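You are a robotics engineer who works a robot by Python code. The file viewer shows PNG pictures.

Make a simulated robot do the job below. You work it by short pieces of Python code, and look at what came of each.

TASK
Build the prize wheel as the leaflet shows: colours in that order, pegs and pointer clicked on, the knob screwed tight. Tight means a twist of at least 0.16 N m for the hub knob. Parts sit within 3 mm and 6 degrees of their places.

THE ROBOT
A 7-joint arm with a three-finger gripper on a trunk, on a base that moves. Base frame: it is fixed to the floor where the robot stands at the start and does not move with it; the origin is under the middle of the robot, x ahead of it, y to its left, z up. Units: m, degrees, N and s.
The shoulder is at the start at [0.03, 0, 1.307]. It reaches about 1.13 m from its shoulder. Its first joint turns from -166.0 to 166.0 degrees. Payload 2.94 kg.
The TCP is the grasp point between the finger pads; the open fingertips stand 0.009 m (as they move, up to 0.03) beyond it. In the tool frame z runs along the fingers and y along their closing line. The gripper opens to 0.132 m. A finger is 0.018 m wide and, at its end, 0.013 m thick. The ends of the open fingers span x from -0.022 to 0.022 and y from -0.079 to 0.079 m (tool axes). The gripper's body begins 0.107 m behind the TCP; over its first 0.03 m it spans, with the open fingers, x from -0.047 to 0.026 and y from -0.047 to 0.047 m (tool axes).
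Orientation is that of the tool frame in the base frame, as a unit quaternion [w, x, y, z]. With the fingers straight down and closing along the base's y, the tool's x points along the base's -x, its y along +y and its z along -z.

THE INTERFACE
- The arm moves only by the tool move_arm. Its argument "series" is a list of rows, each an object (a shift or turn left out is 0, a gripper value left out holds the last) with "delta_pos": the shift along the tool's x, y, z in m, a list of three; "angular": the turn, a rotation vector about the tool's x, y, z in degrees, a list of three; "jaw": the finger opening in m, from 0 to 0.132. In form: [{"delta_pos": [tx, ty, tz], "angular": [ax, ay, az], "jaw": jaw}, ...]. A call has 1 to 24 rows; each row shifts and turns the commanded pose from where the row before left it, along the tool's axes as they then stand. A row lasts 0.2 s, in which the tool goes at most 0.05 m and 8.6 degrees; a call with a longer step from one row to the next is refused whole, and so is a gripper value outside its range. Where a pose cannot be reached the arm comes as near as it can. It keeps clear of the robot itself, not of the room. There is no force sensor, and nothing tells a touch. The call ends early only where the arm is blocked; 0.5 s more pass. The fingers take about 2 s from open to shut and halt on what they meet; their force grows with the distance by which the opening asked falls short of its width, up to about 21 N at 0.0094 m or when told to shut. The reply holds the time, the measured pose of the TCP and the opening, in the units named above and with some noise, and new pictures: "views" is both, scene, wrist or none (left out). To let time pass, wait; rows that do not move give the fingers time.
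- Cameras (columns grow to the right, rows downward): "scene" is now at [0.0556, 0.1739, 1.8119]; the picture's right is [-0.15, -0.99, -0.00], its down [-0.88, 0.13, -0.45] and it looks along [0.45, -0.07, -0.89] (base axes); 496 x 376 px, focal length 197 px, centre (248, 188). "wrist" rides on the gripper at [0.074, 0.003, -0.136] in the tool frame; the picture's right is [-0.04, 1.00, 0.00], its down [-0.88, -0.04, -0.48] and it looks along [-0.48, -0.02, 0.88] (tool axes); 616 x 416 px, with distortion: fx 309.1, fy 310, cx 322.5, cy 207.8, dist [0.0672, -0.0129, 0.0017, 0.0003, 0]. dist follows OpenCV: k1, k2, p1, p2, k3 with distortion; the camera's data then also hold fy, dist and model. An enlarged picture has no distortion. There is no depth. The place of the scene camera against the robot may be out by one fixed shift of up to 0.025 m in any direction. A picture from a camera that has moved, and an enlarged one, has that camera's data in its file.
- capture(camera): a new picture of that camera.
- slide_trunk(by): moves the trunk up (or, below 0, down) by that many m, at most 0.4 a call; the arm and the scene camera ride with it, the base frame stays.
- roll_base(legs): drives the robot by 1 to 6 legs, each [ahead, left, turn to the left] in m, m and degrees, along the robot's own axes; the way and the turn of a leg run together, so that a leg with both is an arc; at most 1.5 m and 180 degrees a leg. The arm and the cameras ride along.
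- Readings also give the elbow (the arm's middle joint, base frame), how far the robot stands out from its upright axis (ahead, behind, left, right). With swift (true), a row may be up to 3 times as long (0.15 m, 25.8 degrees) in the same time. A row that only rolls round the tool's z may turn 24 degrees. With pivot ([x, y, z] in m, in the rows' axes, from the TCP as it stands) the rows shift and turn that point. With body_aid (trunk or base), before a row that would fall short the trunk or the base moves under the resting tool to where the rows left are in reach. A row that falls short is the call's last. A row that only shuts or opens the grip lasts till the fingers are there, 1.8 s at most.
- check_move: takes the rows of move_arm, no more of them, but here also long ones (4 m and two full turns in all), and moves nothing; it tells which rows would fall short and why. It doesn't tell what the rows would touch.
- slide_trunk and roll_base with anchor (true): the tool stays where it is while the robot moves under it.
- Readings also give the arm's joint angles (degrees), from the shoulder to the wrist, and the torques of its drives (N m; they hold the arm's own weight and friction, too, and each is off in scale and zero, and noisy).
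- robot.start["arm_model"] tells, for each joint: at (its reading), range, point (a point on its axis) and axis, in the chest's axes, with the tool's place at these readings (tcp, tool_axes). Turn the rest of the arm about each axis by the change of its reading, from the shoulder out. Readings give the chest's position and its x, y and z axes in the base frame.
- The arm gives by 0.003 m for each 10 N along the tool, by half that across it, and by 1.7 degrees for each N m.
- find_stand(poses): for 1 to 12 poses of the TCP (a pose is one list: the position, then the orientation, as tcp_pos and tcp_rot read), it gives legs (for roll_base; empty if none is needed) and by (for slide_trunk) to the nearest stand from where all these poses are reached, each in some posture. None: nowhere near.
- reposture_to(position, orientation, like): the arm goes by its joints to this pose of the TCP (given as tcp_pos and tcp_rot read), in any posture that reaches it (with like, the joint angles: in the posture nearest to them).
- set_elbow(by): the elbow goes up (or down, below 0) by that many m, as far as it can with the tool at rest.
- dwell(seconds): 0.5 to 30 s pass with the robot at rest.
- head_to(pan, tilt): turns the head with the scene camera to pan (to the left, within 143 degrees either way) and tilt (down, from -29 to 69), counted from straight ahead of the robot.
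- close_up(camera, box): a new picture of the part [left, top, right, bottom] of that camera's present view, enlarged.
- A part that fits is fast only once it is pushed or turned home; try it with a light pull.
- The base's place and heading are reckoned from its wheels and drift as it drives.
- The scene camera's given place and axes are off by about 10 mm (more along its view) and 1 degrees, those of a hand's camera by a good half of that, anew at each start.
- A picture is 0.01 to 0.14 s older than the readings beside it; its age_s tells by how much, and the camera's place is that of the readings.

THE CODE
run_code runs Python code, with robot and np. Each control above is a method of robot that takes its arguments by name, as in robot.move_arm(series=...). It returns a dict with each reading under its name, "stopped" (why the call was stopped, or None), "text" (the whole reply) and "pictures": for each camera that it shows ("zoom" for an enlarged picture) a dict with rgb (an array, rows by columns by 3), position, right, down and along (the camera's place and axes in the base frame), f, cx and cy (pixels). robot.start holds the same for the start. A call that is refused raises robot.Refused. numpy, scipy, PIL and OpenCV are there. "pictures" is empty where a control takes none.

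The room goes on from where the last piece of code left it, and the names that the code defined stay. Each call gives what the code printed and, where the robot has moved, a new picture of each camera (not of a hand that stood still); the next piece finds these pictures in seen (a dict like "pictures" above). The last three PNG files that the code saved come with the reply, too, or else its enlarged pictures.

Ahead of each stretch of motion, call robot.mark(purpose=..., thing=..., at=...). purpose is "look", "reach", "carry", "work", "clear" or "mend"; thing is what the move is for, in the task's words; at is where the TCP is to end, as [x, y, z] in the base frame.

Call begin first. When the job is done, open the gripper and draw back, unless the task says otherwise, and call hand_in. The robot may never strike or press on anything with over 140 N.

Request:
begin()

```text
The code runs in /workdir/runs/start0.
time: 0.0
tcp_pos: [0.3247, -0.4176, 1.0992]
tcp_rot: [-0.001, 0.0, 1.0, 0.001]
width: 0.132
joint angles: [55.0, 13.2, 25.5, 104.1, 0.1, 37.0, -55.0]
joint torques: [-2.13, -24.04, -20.93, -6.75, 0.23, 0.05, -0.19]
elbow: [0.1573, -0.1847, 1.6716]
trunk travel left (down, up): [-0.371, 0.169]
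robot x, y, heading: [-0.0004, -0.0001, 0.2]
stands out: [0.388, 0.27, 0.27, 0.505]
chest position: [0.0039, -0.0028, 1.3066]
chest axes: [[1.0, 0.0, -0.0027], [0.0, 1.0, 0.0022], [0.0027, -0.0022, 1.0]]
head pan, tilt: [-8.5, 62.9]
at 0 s; pictures: scene, wrist
```

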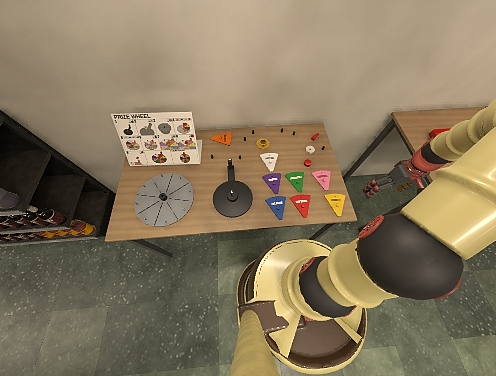

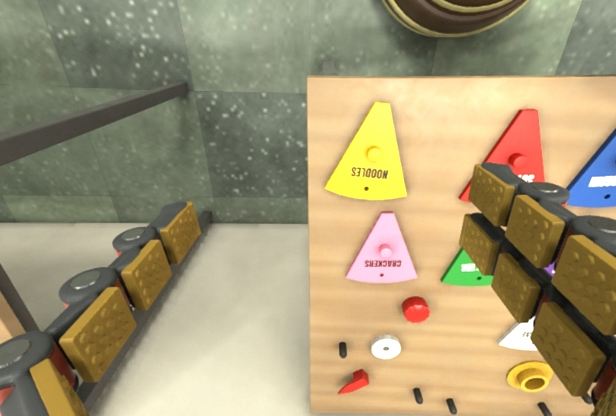

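```python
from PIL import Image
import json
print({k:(v if k not in('pictures',) else None) for k,v in robot.start.items()})
def save(p,name,s=1):
    im=Image.fromarray(p['rgb'])
    if s!=1: im=im.resize((int(im.width*s),int(im.height*s)),Image.LANCZOS)
    im.save(name)
r=robot.close_up(camera='scene',box=[105,105,205,172])
print(r['text']); z=r['pictures']['zoom']; print(z['rgb'].shape,{k:v for k,v in z.items() if k!='rgb'})
save(z,'a.png',2)
r=robot.close_up(camera='scene',box=[200,115,360,230]);save(r['pictures']['zoom'],'b.png',2)
r=robot.close_up(camera='scene',box=[110,150,270,240]);save(r['pictures']['zoom'],'c.png',2)
```

```text
{'stopped': None, 'text': 'time: 0.0\ntcp_pos: [0.3247, -0.4176, 1.0992]\ntcp_rot: [-0.001, 0.0, 1.0, 0.001]\nwidth: 0.132\njoint angles: [55.0, 13.2, 25.5, 104.1, 0.1, 37.0, -55.0]\njoint torques: [-2.13, -24.04, -20.93, -6.75, 0.23, 0.05, -0.19]\nelbow: [0.1573, -0.1847, 1.6716]\ntrunk travel left (down, up): [-0.371, 0.169]\nrobot x, y, heading: [-0.0004, -0.0001, 0.2]\nstands out: [0.388, 0.27, 0.27, 0.505]\nchest position: [0.0039, -0.0028, 1.3066]\nchest axes: [[1.0, 0.0, -0.0027], [0.0, 1.0, 0.0022], [0.0027, -0.0022, 1.0]]\nhead pan, tilt: [-8.5, 62.9]', 'time': 0.0, 'tcp_pos': [0.3247, -0.4176, 1.0992], 'tcp_rot': [-0.001, 0.0, 1.0, 0.001], 'width': 0.132, 'joint angles': [55.0, 13.2, 25.5, 104.1, 0.1, 37.0, -55.0], 'joint torques': [-2.13, -24.04, -20.93, -6.75, 0.23, 0.05, -0.19], 'elbow': [0.1573, -0.1847, 1.6716], 'trunk travel left (down, up)': [-0.371, 0.169], 'robot x, y, heading': [-0.0004, -0.0001, 0.2], 'stands out': [0.388, 0.27, 0.27, 0.505], 'chest position': [0.0039, -0.0028, 1.3066], 'chest axes': [[1.0, 0.0, -0.0027], [0.0, 1.0, 0.0022], [0.0027, -0.0022, 1.0]], 'head pan, tilt': [-8.5, 62.9], 'pictures': None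, 'arm_model': {'at': [54.96, 13.21, 25.53, 104.12, 0.06, 37.02, -55.0], 'range': [[-164.0, 164.0], [-84.0, 118.0], [-26.0, 95.0], [2.0, 147.0], [-164.0, 164.0], [-115.0, 115.0], [-172.0, 172.0]], 'point': [[0.0269, 0.0025, -0.1769], [0.0264, 0.0029, 0.0011], [0.0552, -0.0385, 0.219], [0.1537, -0.1792, 0.368], [0.2188, -0.2718, 0.2881], [0.3167, -0.4111, 0.0649], [0.317, -0.4113, -0.0051]], 'axis': [[0.0027, -0.0022, -1.0], [0.8187, 0.5742, 0.001], [0.8187, 0.5742, 0.001], [0.8187, 0.5742, 0.001], [0.3489, -0.496, -0.7951], [0.8192, 0.5736, 0.0016], [0.0044, -0.0035, -1.0]], 'slides': [False, False, False, False, False, False, False], 'tcp': [0.3179, -0.412, -0.203], 'tool_axes': [[-1.0, -0.0001, -0.0044], [0.0, 1.0, -0.0035], [0.0044, -0.0035, -1.0]]}}
4.96 times; it has an f, cx and cy of its own
(376, 496, 3) {'position': array([0.0556, 0.1739, 1.8119]), 'right': array([-0.1485, -0.9889, -0.0018]), 'down': array([-0.8816,  0.1332, -0.4528]), 'along': array([ 0.448 , -0.0657, -0.8916]), 'f': 975.0, 'cx': 709.3, 'cy': 433.5, 'age_s': 0.019}
at 0 s; pictures: a.png, b.png, c.png
```

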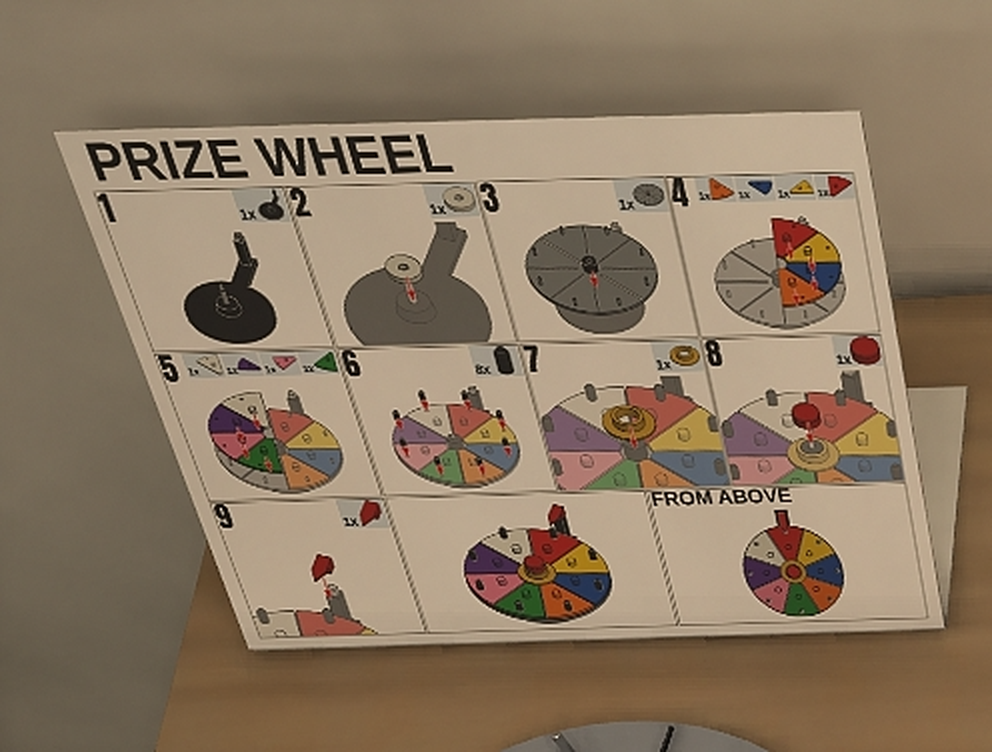

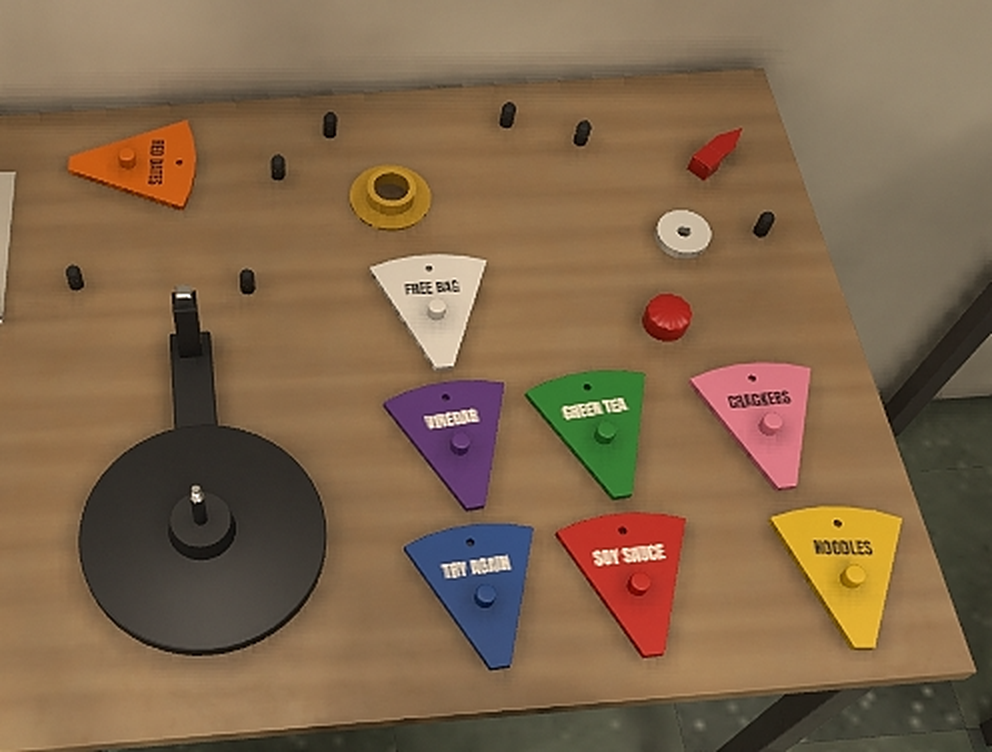

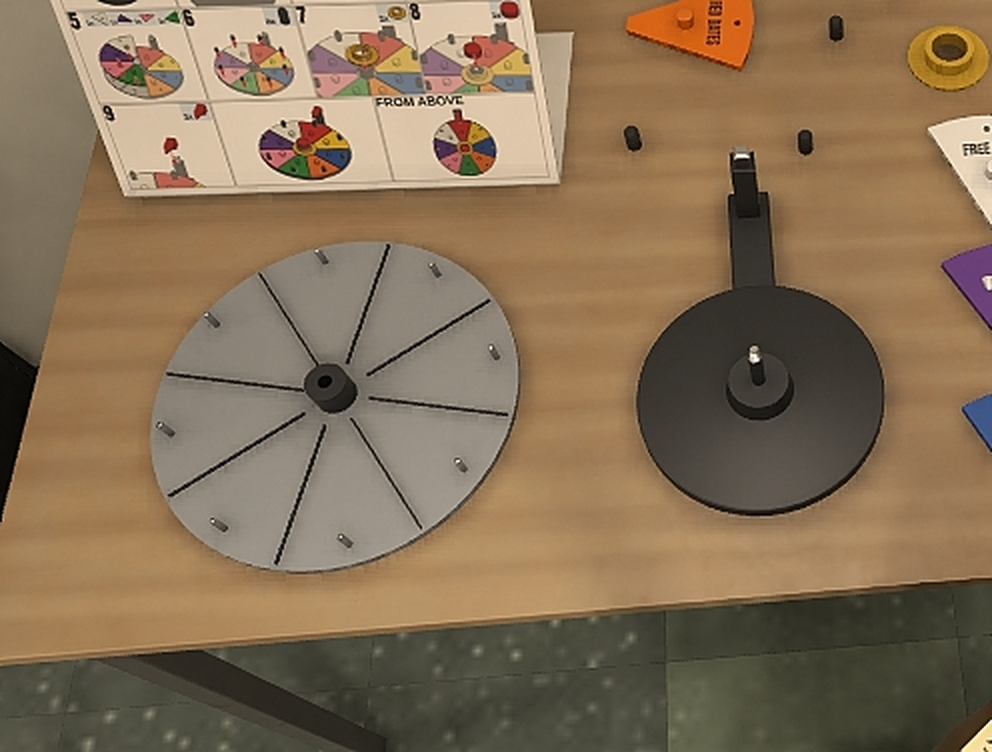

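```python
def cu(box,name,s=2,cam='scene'):
    r=robot.close_up(camera=cam,box=box); z=r['pictures']['zoom']; save(z,name,s); return z
cu([112,120,160,156],'a.png',2)
cu([152,118,200,154],'b.png',2)
cu([145,138,201,170],'c.png',2)
```

```text
at 0 s; pictures: a.png, b.png, c.png
```

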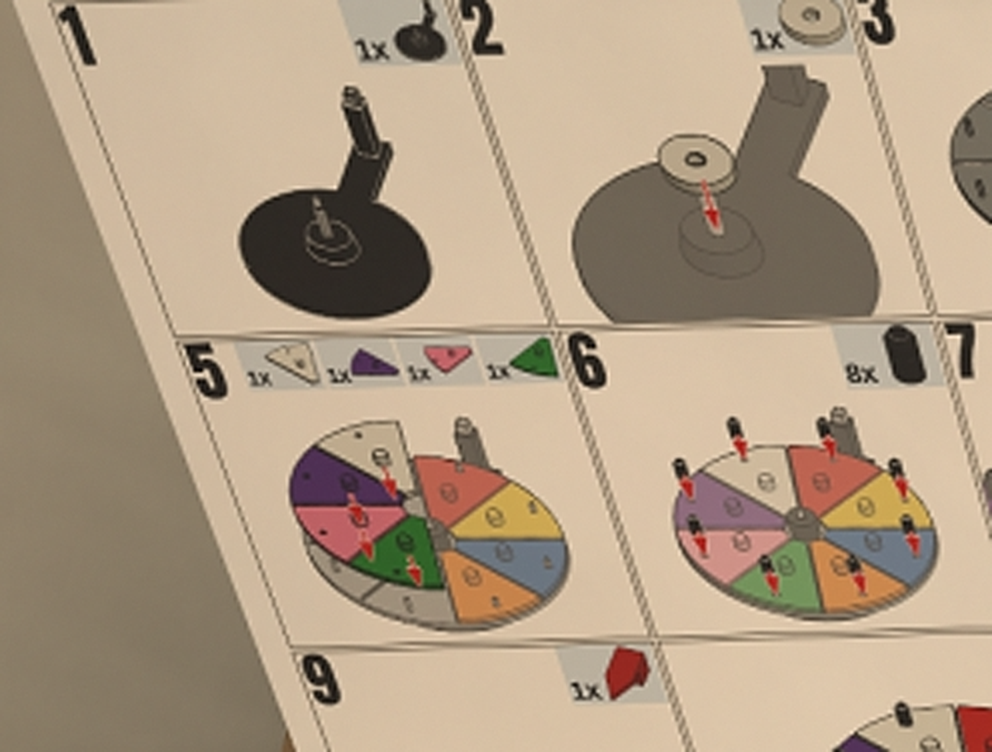

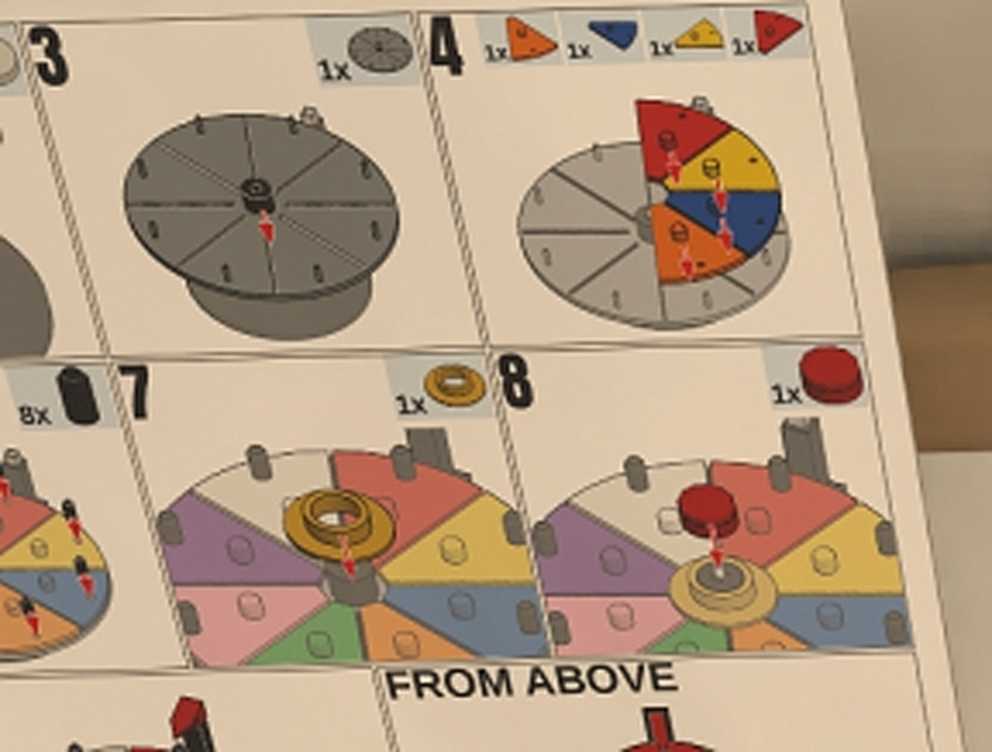

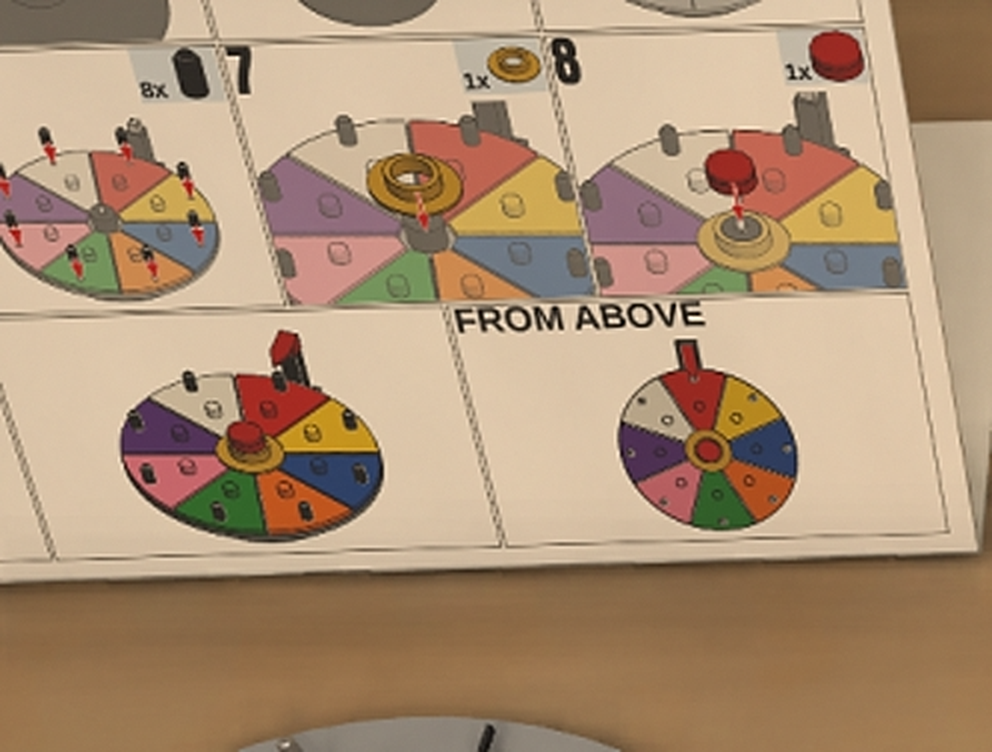

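```python
cu([95,95,375,260],'a.png',3)
cu([200,118,280,178],'b.png',2)
cu([265,115,345,175],'c.png',2)
```

```text
at 0 s; pictures: a.png, b.png, c.png
```

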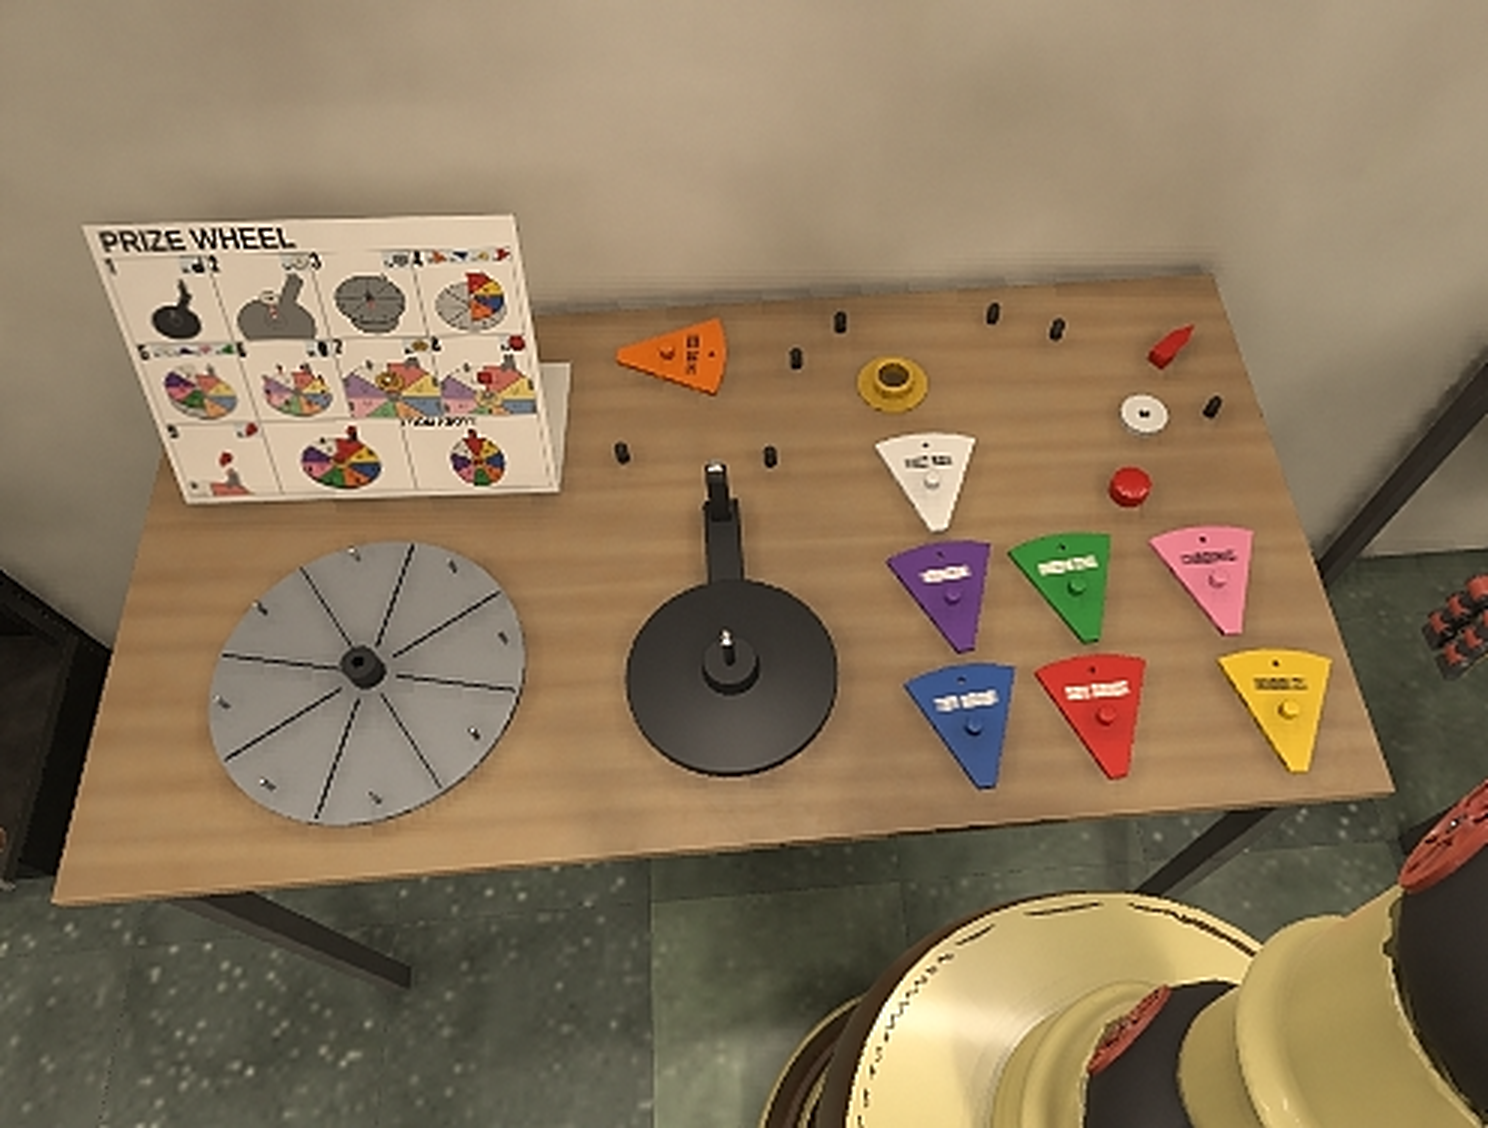

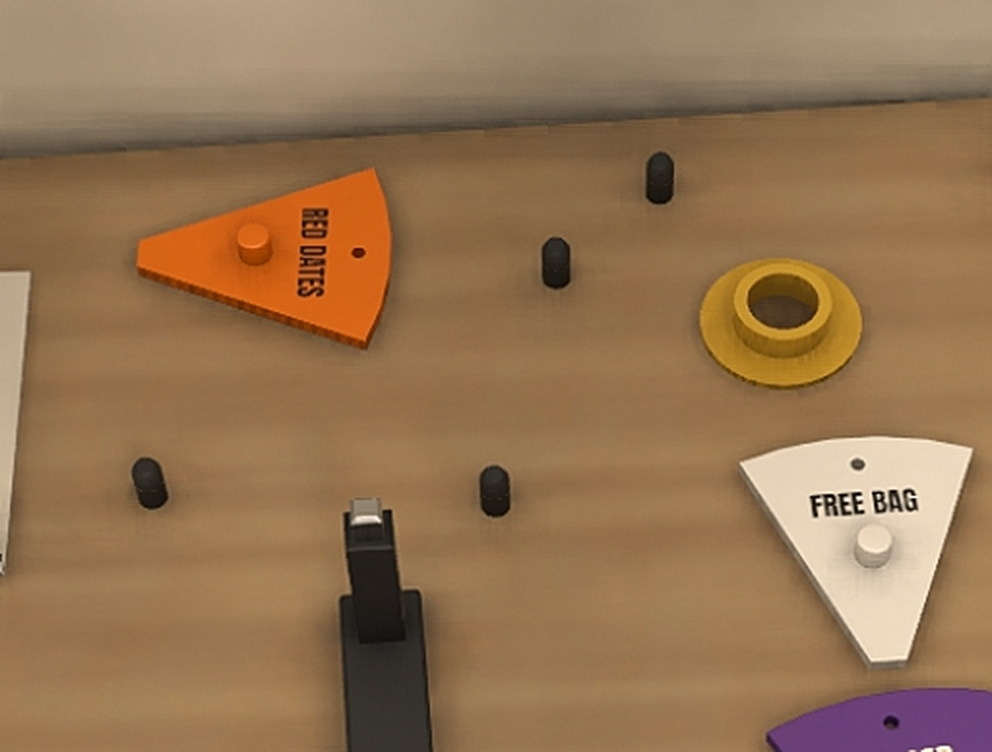

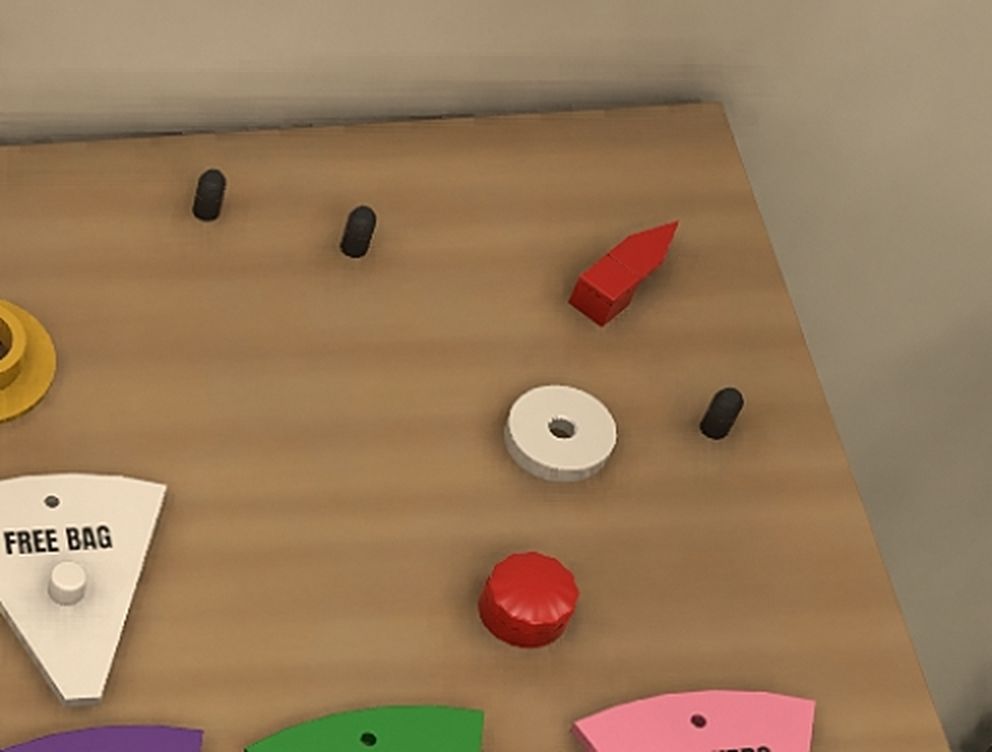

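```python
import cv2
from scipy.spatial.transform import Rotation as Rot
from scipy.optimize import least_squares
def q2R(q): return Rot.from_quat([q[1],q[2],q[3],q[0]]).as_matrix()
def R2q(R):
    x,y,z,w=Rot.from_matrix(R).as_quat(); return [w,x,y,z]
r=robot.capture(camera='wrist'); w=r['pictures']['wrist']; print({k:v for k,v in w.items() if k!='rgb'}); print(r['text'])
W0=w; save(w,'a.png',2)
r=robot.close_up(camera='wrist',box=[300,250,546,416]); z=r['pictures']['zoom']; print(z['rgb'].shape,{k:v for k,v in z.items() if k!='rgb'}); save(z,'b.png',2); Wz0=z
r=robot.close_up(camera='wrist',box=[300,60,616,273]); z=r['pictures']['zoom']; save(z,'c.png',2); Wz1=z
```

```text
{'position': array([ 0.251 , -0.4146,  1.2346]), 'right': array([0.0445, 0.999 , 0.0014]), 'down': array([ 0.8791, -0.0398,  0.475 ]), 'along': array([ 0.4746, -0.0199, -0.8799]), 'f': 309.1, 'cx': 322.5, 'cy': 207.8, 'fy': 310.0, 'dist': array([ 0.0672, -0.0129,  0.0017,  0.0003,  0.    ]), 'model': 'radial', 'age_s': 0.023}
taken
(417, 616, 3) {'position': array([ 0.251 , -0.4146,  1.2346]), 'right': array([0.0445, 0.999 , 0.0014]), 'down': array([ 0.8791, -0.0398,  0.475 ]), 'along': array([ 0.4746, -0.0199, -0.8799]), 'f': 796.5, 'cx': 57.9, 'cy': -103.6, 'age_s': 0.023}
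at 0 s; pictures: a.png, b.png, c.png
```

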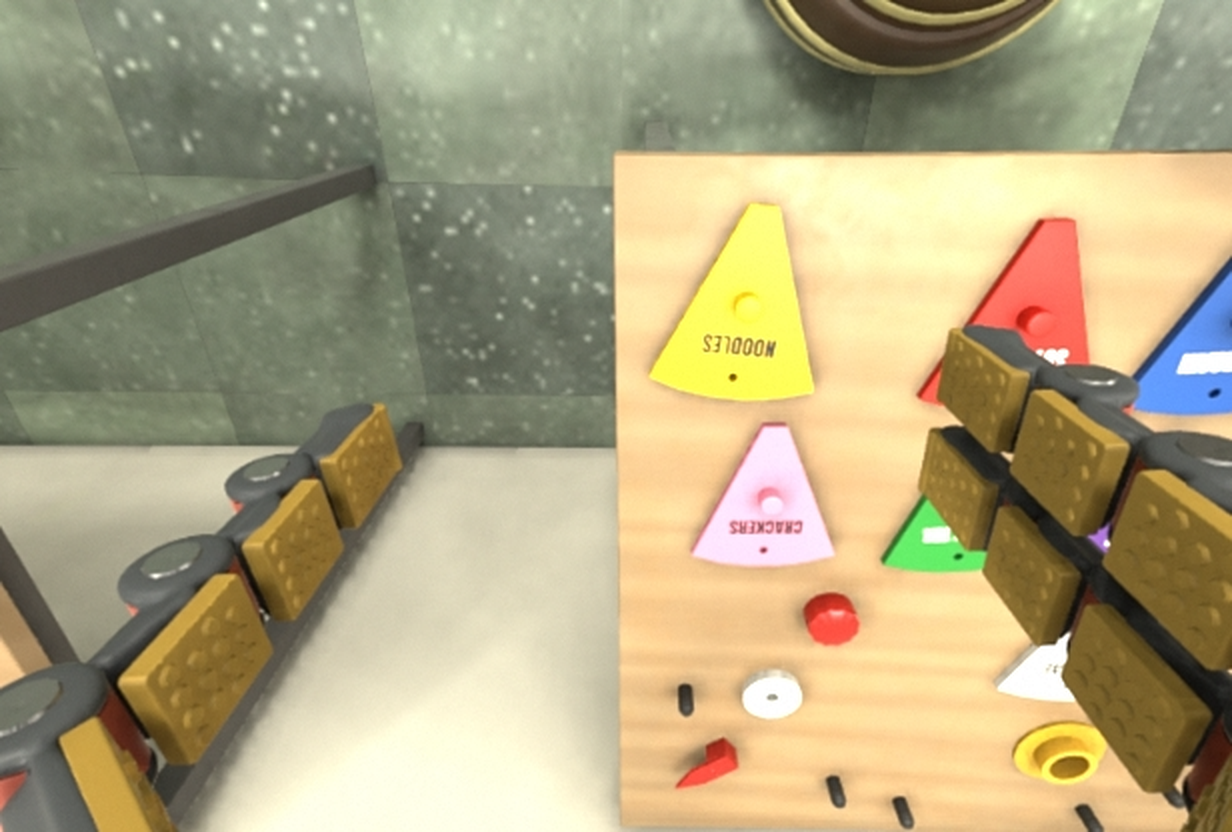

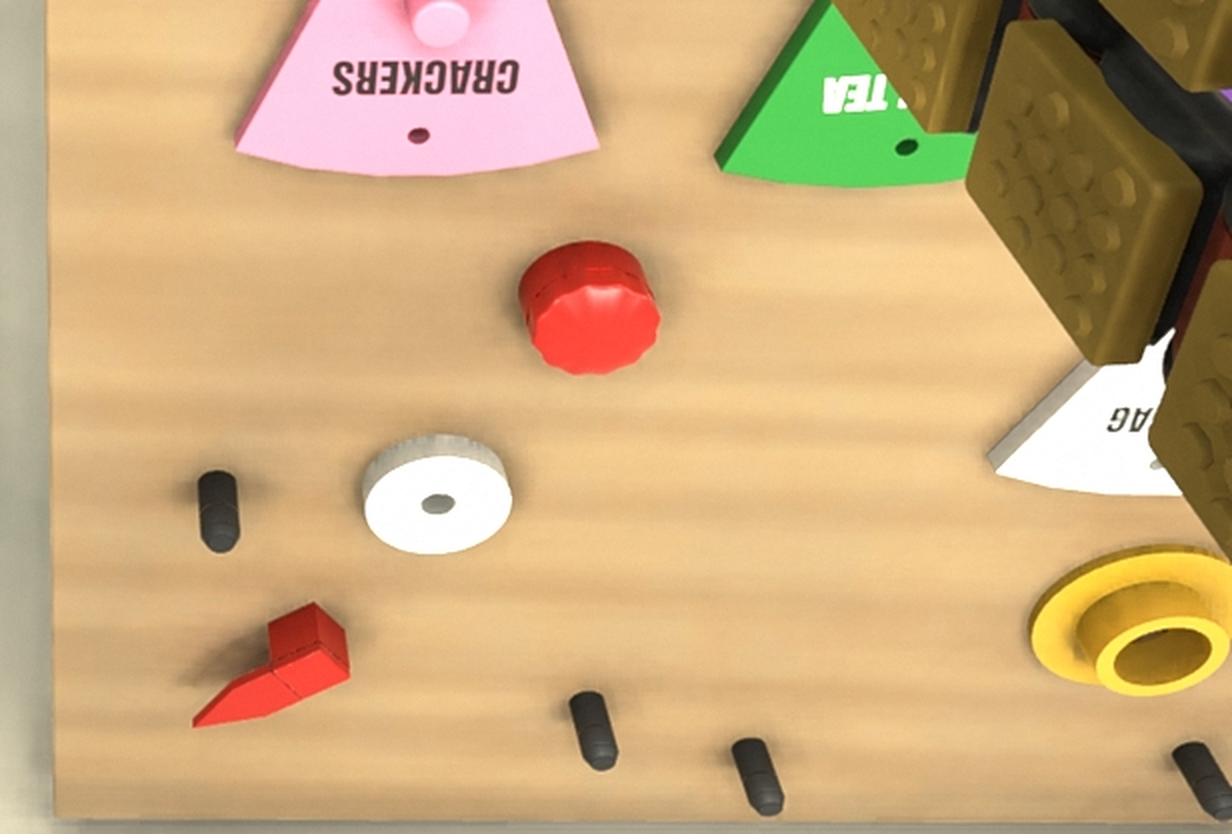

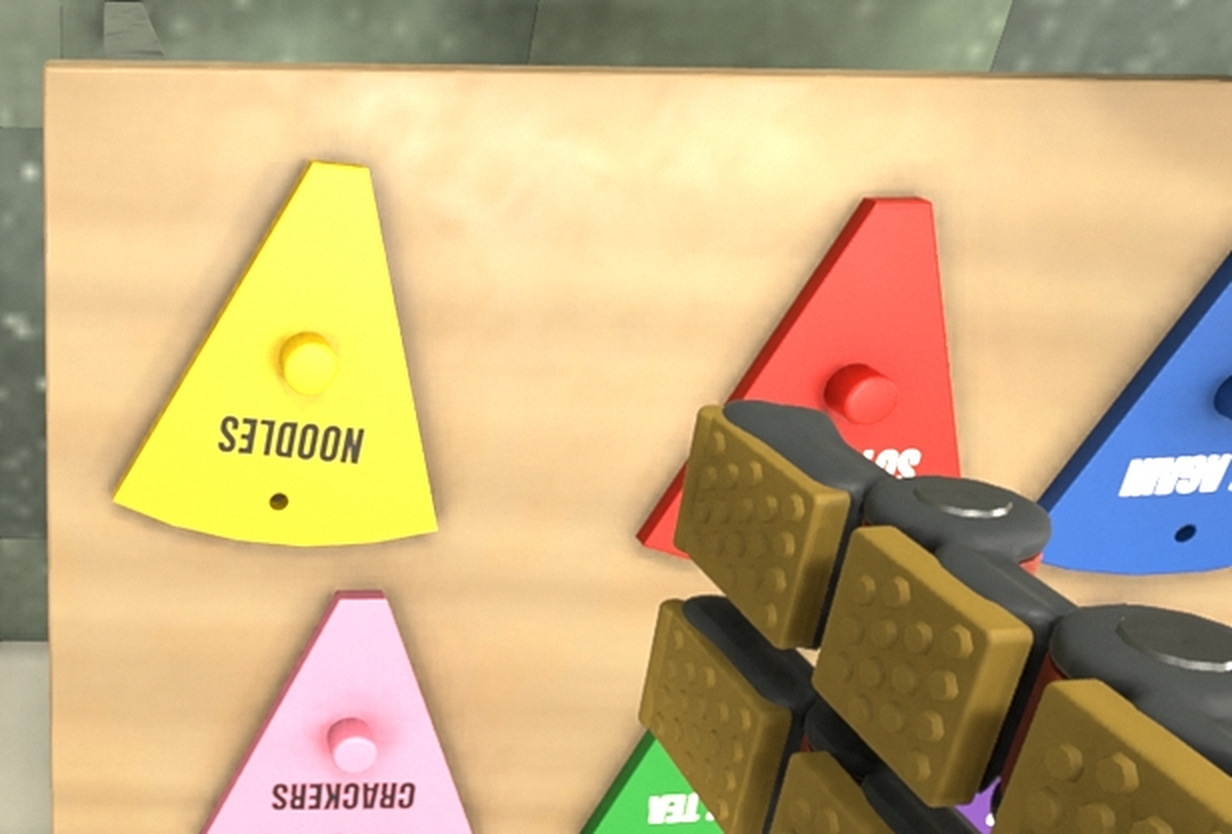

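```python
def ray(p,u,v):
    if 'dist' in p:
        K=np.array([[p['f'],0,p['cx']],[0,p['fy'],p['cy']],[0,0,1]])
        x,y=cv2.undistortPoints(np.array([[[u,v]]],float),K,np.array(p['dist']))[0,0]
    else: x,y=(u-p['cx'])/p['f'],(v-p['cy'])/p['f']
    d=x*np.array(p['right'])+y*np.array(p['down'])+np.array(p['along']); return np.array(p['position']),d/np.linalg.norm(d)
def onz(p,u,v,z):
    o,d=ray(p,u,v); return o+d*(z-o[2])/d[2]
def tri(rays):
    A=np.zeros((3,3));b=np.zeros(3)
    for o,d in rays:
        M=np.eye(3)-np.outer(d,d);A+=M;b+=M@o
    X=np.linalg.solve(A,b); return X,[np.linalg.norm((np.eye(3)-np.outer(d,d))@(X-o)) for o,d in rays]
np.set_printoptions(precision=4,suppress=True,linewidth=160)
S1=robot.close_up(camera='scene',box=[200,115,360,230])['pictures']['zoom']
S2=robot.close_up(camera='scene',box=[110,150,270,240])['pictures']['zoom']
pairs={'yellow':((837,523),Wz1,(279,502)),'blue':((470,542),Wz1,(1185,533)),'pink':((752,378),Wz0,(418,135)),'green':((587,387),Wz0,(906,147)),'washer':((684,231),Wz0,(437,503)),'ptr tip':((741,128),Wz0,(193,726)),'corner':((976,672),Wz1,(46,68)),'corner2':((764,68),Wz0,(55,816))}
for k,(a,P,b) in pairs.items():
    print(k,tri([ray(S1,a[0]/2,a[1]/2),ray(P,b[0]/2,b[1]/2)]))
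```

```text
yellow (array([ 0.4308, -0.36  ,  0.8384]), [np.float64(0.005730223869981742), np.float64(0.005730223869981847)])
blue (array([ 0.4585, -0.0364,  0.8403]), [np.float64(0.004070441120460682), np.float64(0.004070441120460848)])
pink (array([ 0.5823, -0.3323,  0.8431]), [np.float64(0.005638054627441877), np.float64(0.005638054627441655)])
green (array([ 0.5959, -0.1779,  0.8419]), [np.float64(0.005044094223167601), np.float64(0.005044094223167671)])
washer (array([ 0.7529, -0.3179,  0.8464]), [np.float64(0.004793875805951038), np.float64(0.004793875805950966)])
ptr tip (array([ 0.8624, -0.4085,  0.8589]), [np.float64(0.005025004984929021), np.float64(0.005025004984928829)])
corner (array([ 0.2873, -0.4355,  0.8193]), [np.float64(0.005090460532282209), np.float64(0.005090460532282209)])
corner2 (array([ 0.9533, -0.4689,  0.8418]), [np.float64(0.004048078602674259), np.float64(0.004048078602674524)])
at 0 s; pictures: 014_zoom.png, 015_zoom.png
```

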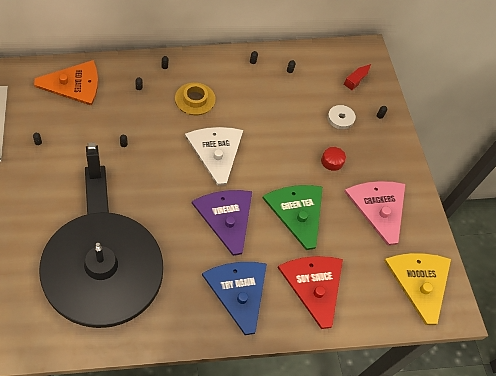

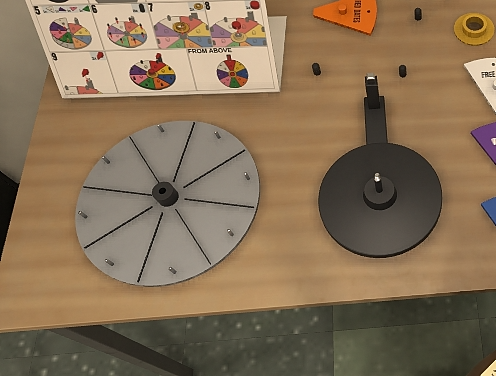

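```python
zt=0.832
pts={'axle base':(S1,202,527,0.03),'axle tip':(S1,196,490,0.07),'base L':(S1,80,538,0.008),'base R':(S1,326,538,0.008),'mast foot':(S1,189,352,0.01),
'orange knob':(S1,127,156,0.02),'orange hole':(S1,179,162,0.008),'white knob':(S1,436,308,.02),'white hole':(S1,429,268,.008),'purple knob':(S1,461,443,.02),'green knob':(S1,605,431,.02),'pink knob':(S1,772,422,.02),
'blue knob':(S1,485,594,.02),'red knob':(S1,640,581,.02),'yellow knob':(S1,853,574,.02),'yellow hole':(S1,837,523,.008),'yellow tip':(S1,863,646,.008),'yL':(S1,771,517,.008),'yR':(S1,902,518,.008),
'collar':(S1,391,186,.02),'knob':(S1,668,313,.02),'washer':(S1,684,231,.01),'wL':(S1,657,231,.01),'wR':(S1,711,231,.01),'ptr':(S1,703,162,.02),
'p1':(S1,330,133,0),'p2':(S1,278,175,0),'p3':(S1,507,123,0),'p4':(S1,581,141,0),'p5':(S1,761,232,0),'p6':(S1,76,286,0),'p7':(S1,248,289,0),
'disc hub':(S2,334,396,0.005),'disc pin a':(S2,437,274,0.005),'disc pin b':(S2,223,528,.005),'leaf BL':(S2,125,195,0),'leaf BR':(S2,560,183,0),'leaf back':(S2,573,33,0)}
for k,(P,u,v,h) in pts.items(): print(k,onz(P,u/2,v/2,zt+h))
Rd=np.diag([-1.,1,-1])
def Rz(a): return Rot.from_euler('z',a,degrees=True).as_matrix()
def Ry(a): return Rot.from_euler('y',a,degrees=True).as_matrix()
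def Rx(a): return Rot.from_euler('x',a,degrees=True).as_matrix()
poses=[list(p)+R2q(Rz(a)@Rd) for p,a in [((0.75,-0.32,0.86),0),((0.83,-0.37,0.86),0),((0.9,-0.15,0.86),0),((0.88,0.25,0.86),0),((0.5,0.55,0.86),0),((0.38,-0.36,0.86),0),((0.47,0.2,0.95),0)]]
print(robot.find_stand(poses=poses))
```

```text
axle base [0.4931 0.1925 0.862 ]
axle tip [0.509  0.1928 0.902 ]
base L [0.5087 0.2992 0.84  ]
base R [0.4767 0.0874 0.84  ]
mast foot [0.6835 0.1845 0.842 ]
orange knob [0.9208 0.2213 0.852 ]
orange hole [0.9157 0.1697 0.84  ]
white knob [ 0.691  -0.0525  0.852 ]
white hole [ 0.7461 -0.058   0.84  ]
purple knob [ 0.545  -0.0456  0.852 ]
green knob [ 0.5377 -0.1761  0.852 ]
pink knob [ 0.5242 -0.3273  0.852 ]
blue knob [ 0.4008 -0.0355  0.852 ]
red knob [ 0.3928 -0.1675  0.852 ]
yellow knob [ 0.372  -0.3475  0.852 ]
yellow hole [ 0.4241 -0.3571  0.84  ]
yellow tip [ 0.3129 -0.3395  0.84  ]
yL [ 0.4383 -0.3019  0.84  ]
yR [ 0.4202 -0.4151  0.84  ]
collar [ 0.8423 -0.0373  0.852 ]
knob [ 0.6526 -0.2682  0.852 ]
washer [ 0.751  -0.3163  0.842 ]
wL [ 0.755  -0.2899  0.842 ]
wR [ 0.747  -0.3428  0.842 ]
ptr [ 0.8253 -0.3556  0.852 ]
p1 [0.938  0.0087 0.832 ]
p2 [0.8903 0.0707 0.832 ]
p3 [ 0.9236 -0.1781  0.832 ]
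p4 [ 0.8878 -0.249   0.832 ]
p5 [ 0.7454 -0.3972  0.832 ]
p6 [0.7824 0.2857 0.832 ]
p7 [0.7536 0.1198 0.832 ]
disc hub [0.5521 0.5625 0.837 ]
disc pin a [0.6628 0.474  0.837 ]
disc pin b [0.444  0.6486 0.837 ]
leaf BL [0.7987 0.7718 0.832 ]
leaf BR [0.7501 0.359  0.832 ]
leaf back [0.9341 0.3384 0.832 ]
{'stopped': None, 'text': 'legs: [[0.225, 0.0, 0.0]]\nby: 0.0', 'legs': [[0.225, 0.0, 0.0]], 'by': 0.0, 'pictures': {}}
at 0 s; pictures: scene, wrist
```

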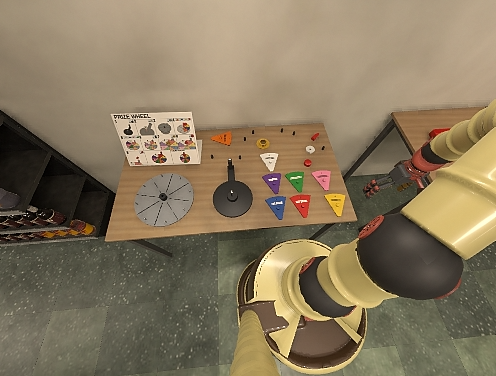

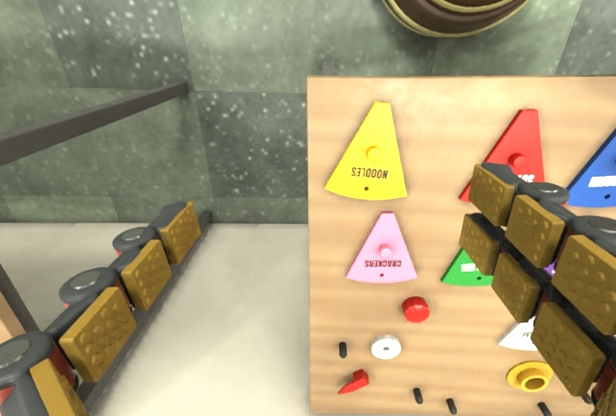

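```python
S0=robot.start['pictures']['scene']
print('table corners',[onz(S0,u,v,zt) for u,v in [(95+53/1488*280,95+903/1488*280-0.0),(95+1393/1488*280,95+791/1488*280)]])
z=robot.close_up(camera='scene',box=[95,95,375,260])['pictures']['zoom']
print([onz(z,u/3,v/3,zt) for u,v in [(53,903),(1393,791),(1213,275),(540,314)]])
print('wall',onz(W0,250,223,0),onz(W0,30,223,0),onz(W0,300,223,0))
am=robot.start['arm_model']
AX=np.array(am['axis']);PT=np.array(am['point']);AT=np.array(am['at']);RG=np.array(am['range'])
def fk(q):
    R=np.eye(3);t=np.zeros(3);P=[]
    for i in range(7):
        Ri=Rot.from_rotvec(AX[i]/np.linalg.norm(AX[i])*np.radians(q[i]-AT[i])).as_matrix()
        P.append(R@PT[i]+t)
        t=R@(PT[i]-Ri@PT[i])+t;R=R@Ri
    return R@np.array(am['tcp'])+t,R@np.array(am['tool_axes']).T,np.array(P)
def ik(p,R,chest,q0=None):
    q0=np.array([-np.degrees(np.arctan2(p[1]-chest[1],p[0]-chest[0]-.03)),20,25,90,0,45,0]) if q0 is None else np.array(q0,float)
    def f(q):
        a,B,_=fk(q); return np.r_[(a+chest-p)*100,Rot.from_matrix(B@R.T).as_rotvec()*30,(q-q0)*1e-4]
    s=least_squares(f,np.clip(q0,RG[:,0]+.1,RG[:,1]-.1),bounds=(RG[:,0],RG[:,1])); return s.x,np.linalg.norm(s.fun[:6])
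for dx in (0.1,0.14):
  for cz in (1.307,):
    print('dx',dx,'cz',cz)
    for p in [(0.938,0.009,0.86),(0.924,-0.178,.86),(0.92,0.22,.87),(0.888,-0.249,.86),(0.825,-0.356,.86),(0.938,0.009,0.98),(0.40,-0.035,.87),(0.40,-0.035,.97),(0.36,0.2,0.92),(0.55,0.56,.87)]:
        q,e=ik(np.array(p),Rd,np.array([0.004+dx,-0.003,cz])); print(p,q.round(0),round(e,3))
cu([225,225,385,346],'a.png',2)
```

```text
table corners [array([0.2494, 0.8219, 0.832 ]), array([ 0.1661, -0.3795,  0.832 ])]
[array([0.3623, 0.8412, 0.832 ]), array([ 0.2797, -0.4271,  0.832 ]), array([ 0.9554, -0.4703,  0.832 ]), array([1.0178, 0.3725, 0.832 ])]
wall [ 0.9814 -0.7823  0.    ] [ 0.9324 -1.7442  0.    ] [ 0.9923 -0.5508  0.    ]
dx 0.1 cz 1.307
(0.938, 0.009, 0.86) [-1. 79.  7. 40.  0. 55.  1.] 0.0
(0.924, -0.178, 0.86) [ 13.  80.   6.  38.   0.  56. -13.] 0.0
(0.92, 0.22, 0.87) [-16.  81.   5.  36.   0.  58.  16.] 0.0
(0.888, -0.249, 0.86) [ 18.  76.   9.  43.   0.  53. -18.] 0.0
(0.825, -0.356, 0.86) [ 27.  72.  12.  47.   0.  50. -27.] 0.0
(0.938, 0.009, 0.98) [-1. 66.  9. 46.  0. 60.  1.] 0.0
(0.4, -0.035, 0.87) [  7.  15.  58. 115.  -1.  -7.  -7.] 0.0
(0.4, -0.035, 0.97) [  7.   1.  48. 127.   1.   4.  -9.] 0.0
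(0.36, 0.2, 0.92) [-41.  11.  49. 119.  21.   1.  21.] 0.0
(0.55, 0.56, 0.87) [-53.  56.  22.  64.   0.  38.  53.] 0.0
dx 0.14 cz 1.307
(0.938, 0.009, 0.86) [-1. 69. 14. 50.  0. 47.  1.] 0.0
(0.924, -0.178, 0.86) [ 13.  70.  13.  48.   0.  49. -13.] 0.0
(0.92, 0.22, 0.87) [-16.  71.  12.  48.   0.  50.  16.] 0.0
(0.888, -0.249, 0.86) [ 19.  67.  15.  52.   0.  46. -19.] 0.0
(0.825, -0.356, 0.86) [ 29.  65.  17.  55.   0.  44. -29.] 0.0
(0.938, 0.009, 0.98) [-1. 57. 14. 56.  0. 53.  1.] 0.0
(0.4, -0.035, 0.87) [  9.  13.  61. 118.  -0. -12.  -8.] 0.0
(0.4, -0.035, 0.97) [  9.  -5.  53. 130.   3.   2. -11.] 0.0
(0.36, 0.2, 0.92) [-47.  13.  47. 125.  -3.  -4.  49.] 0.0
(0.55, 0.56, 0.87) [-56.  53.  25.  68.   0.  35.  56.] 0.0
at 0 s; pictures: a.png
```

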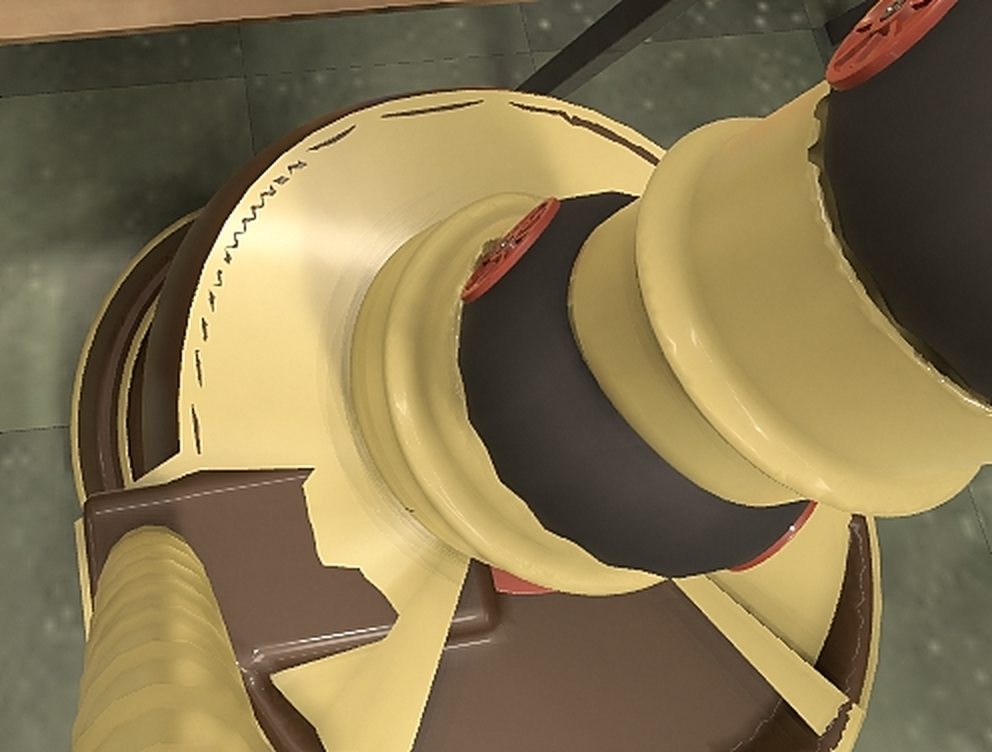

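```python
z=robot.close_up(camera='scene',box=[225,225,385,346])['pictures']['zoom']
ring=[(133,470),(150,350),(200,230),(280,140),(370,98),(460,88),(560,100),(650,140)]
ring2=[(78,490),(73,400),(90,320),(140,245),(190,212),(882,620),(870,700)]
def circ(P):
    P=np.array(P)[:,:2];A=np.c_[2*P,np.ones(len(P))];s=np.linalg.lstsq(A,(P**2).sum(1),rcond=None)[0];return s[:2],np.sqrt(s[2]+s[0]**2+s[1]**2)
for zz in (0.3,0.6,0.8,0.9,1.0,1.1):
    print(zz,circ([onz(z,u/2,v/2,zz) for u,v in ring]),circ([onz(z,u/2,v/2,zz) for u,v in ring2]))
```

```text
0.3 (array([-0.0667, -0.2006]), np.float64(0.3999946377610459)) (array([-0.0987, -0.1473]), np.float64(0.42508465330309503))
0.6 (array([-0.0425, -0.1263]), np.float64(0.3206253730422723)) (array([-0.0681, -0.0836]), np.float64(0.340736881631074))
0.8 (array([-0.0263, -0.0768]), np.float64(0.26771252989642325)) (array([-0.0477, -0.0411]), np.float64(0.28450503384972675))
0.9 (array([-0.0182, -0.052 ]), np.float64(0.24125610832349878)) (array([-0.0375, -0.0198]), np.float64(0.2563891099590532))
1.0 (array([-0.0101, -0.0272]), np.float64(0.21479968675057415)) (array([-0.0273,  0.0014]), np.float64(0.22827318606837946))
1.1 (array([-0.002 , -0.0025]), np.float64(0.18834326517764968)) (array([-0.0171,  0.0227]), np.float64(0.20015726217770585))
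at 0 s; pictures: 020_zoom.png
```

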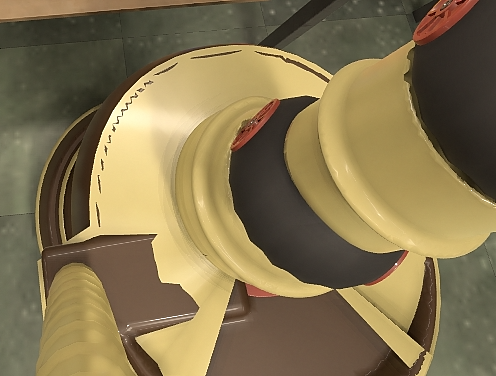

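```python
for zz in (0.1,0.2,0.3,0.4,0.6,0.8,1.0):
    print(zz,[round(float(np.linalg.norm(onz(z,u/2,v/2,zz)[:2])),3) for u,v in ring2],[round(float(np.linalg.norm(onz(W0,u,v,zz)[:2])),3) for u,v in [(384,2),(400,22),(430,35),(470,34),(505,18),(527,1)]])
cu([360,0,616,173],'a.png',2,'wrist')
for dz in (0,-0.05,-0.1,-0.15):
  for dx in (0.05,0.07,0.09):
    print(dx,dz,[ (ik(np.array(p),Rd,np.array([0.004+dx,-0.003,1.307+dz]))[0][1:4].round(0).tolist(),round(ik(np.array(p),Rd,np.array([0.004+dx,-0.003,1.307+dz]))[1],2)) for p in [(0.938,0.009,0.86),(0.924,-0.178,.86),(0.92,0.22,.87)]])
```

```text
0.1 [0.273, 0.271, 0.274, 0.273, 0.269, 0.708, 0.702] [0.28, 0.28, 0.272, 0.271, 0.273, 0.276]
0.2 [0.267, 0.266, 0.268, 0.266, 0.26, 0.656, 0.651] [0.298, 0.296, 0.281, 0.265, 0.252, 0.245]
0.3 [0.261, 0.26, 0.262, 0.259, 0.251, 0.604, 0.6] [0.316, 0.312, 0.292, 0.266, 0.24, 0.222]
0.4 [0.254, 0.255, 0.257, 0.252, 0.242, 0.552, 0.548] [0.334, 0.329, 0.307, 0.273, 0.237, 0.212]
0.6 [0.242, 0.245, 0.246, 0.238, 0.226, 0.449, 0.446] [0.37, 0.364, 0.341, 0.303, 0.261, 0.23]
0.8 [0.231, 0.234, 0.235, 0.225, 0.212, 0.345, 0.344] [0.406, 0.401, 0.382, 0.35, 0.315, 0.291]
1.0 [0.22, 0.224, 0.224, 0.214, 0.2, 0.241, 0.242] [0.442, 0.439, 0.427, 0.408, 0.388, 0.374]
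0.05 0 [([102.0, -10.0, 16.0], np.float64(0.78)), ([102.0, -10.0, 16.0], np.float64(1.11)), ([101.0, -10.0, 16.0], np.float64(1.39))]
0.07 0 [([90.0, -2.0, 27.0], np.float64(0.0)), ([94.0, -4.0, 24.0], np.float64(0.0)), ([99.0, -8.0, 19.0], np.float64(0.0))]
0.09 0 [([82.0, 5.0, 36.0], np.float64(0.0)), ([84.0, 3.0, 34.0], np.float64(0.0)), ([85.0, 2.0, 33.0], np.float64(0.0))]
0.05 -0.05 [([99.0, -10.0, 16.0], np.float64(0.11)), ([99.0, -10.0, 16.0], np.float64(0.44)), ([98.0, -10.0, 16.0], np.float64(0.77))]
0.07 -0.05 [([82.0, 1.0, 32.0], np.float64(0.0)), ([85.0, -0.0, 30.0], np.float64(0.0)), ([87.0, -2.0, 27.0], np.float64(0.0))]
0.09 -0.05 [([75.0, 6.0, 40.0], np.float64(0.0)), ([77.0, 5.0, 38.0], np.float64(0.0)), ([78.0, 4.0, 37.0], np.float64(0.0))]
0.05 -0.1 [([87.0, -5.0, 24.0], np.float64(0.0)), ([94.0, -9.0, 18.0], np.float64(0.0)), ([95.0, -10.0, 16.0], np.float64(0.36))]
0.07 -0.1 [([77.0, 3.0, 35.0], np.float64(0.0)), ([79.0, 1.0, 33.0], np.float64(0.0)), ([80.0, -0.0, 31.0], np.float64(0.0))]
0.09 -0.1 [([70.0, 7.0, 42.0], np.float64(0.0)), ([72.0, 6.0, 41.0], np.float64(0.0)), ([73.0, 5.0, 39.0], np.float64(0.0))]
0.05 -0.15 [([82.0, -3.0, 27.0], np.float64(0.0)), ([85.0, -6.0, 23.0], np.float64(0.0)), ([91.0, -10.0, 16.0], np.float64(0.16))]
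0.07 -0.15 [([72.0, 3.0, 37.0], np.float64(0.0)), ([74.0, 2.0, 35.0], np.float64(0.0)), ([76.0, 0.0, 33.0], np.float64(0.0))]
0.09 -0.15 [([66.0, 7.0, 44.0], np.float64(0.0)), ([68.0, 6.0, 42.0], np.float64(0.0)), ([69.0, 5.0, 40.0], np.float64(0.0))]
at 0 s; pictures: a.png
```

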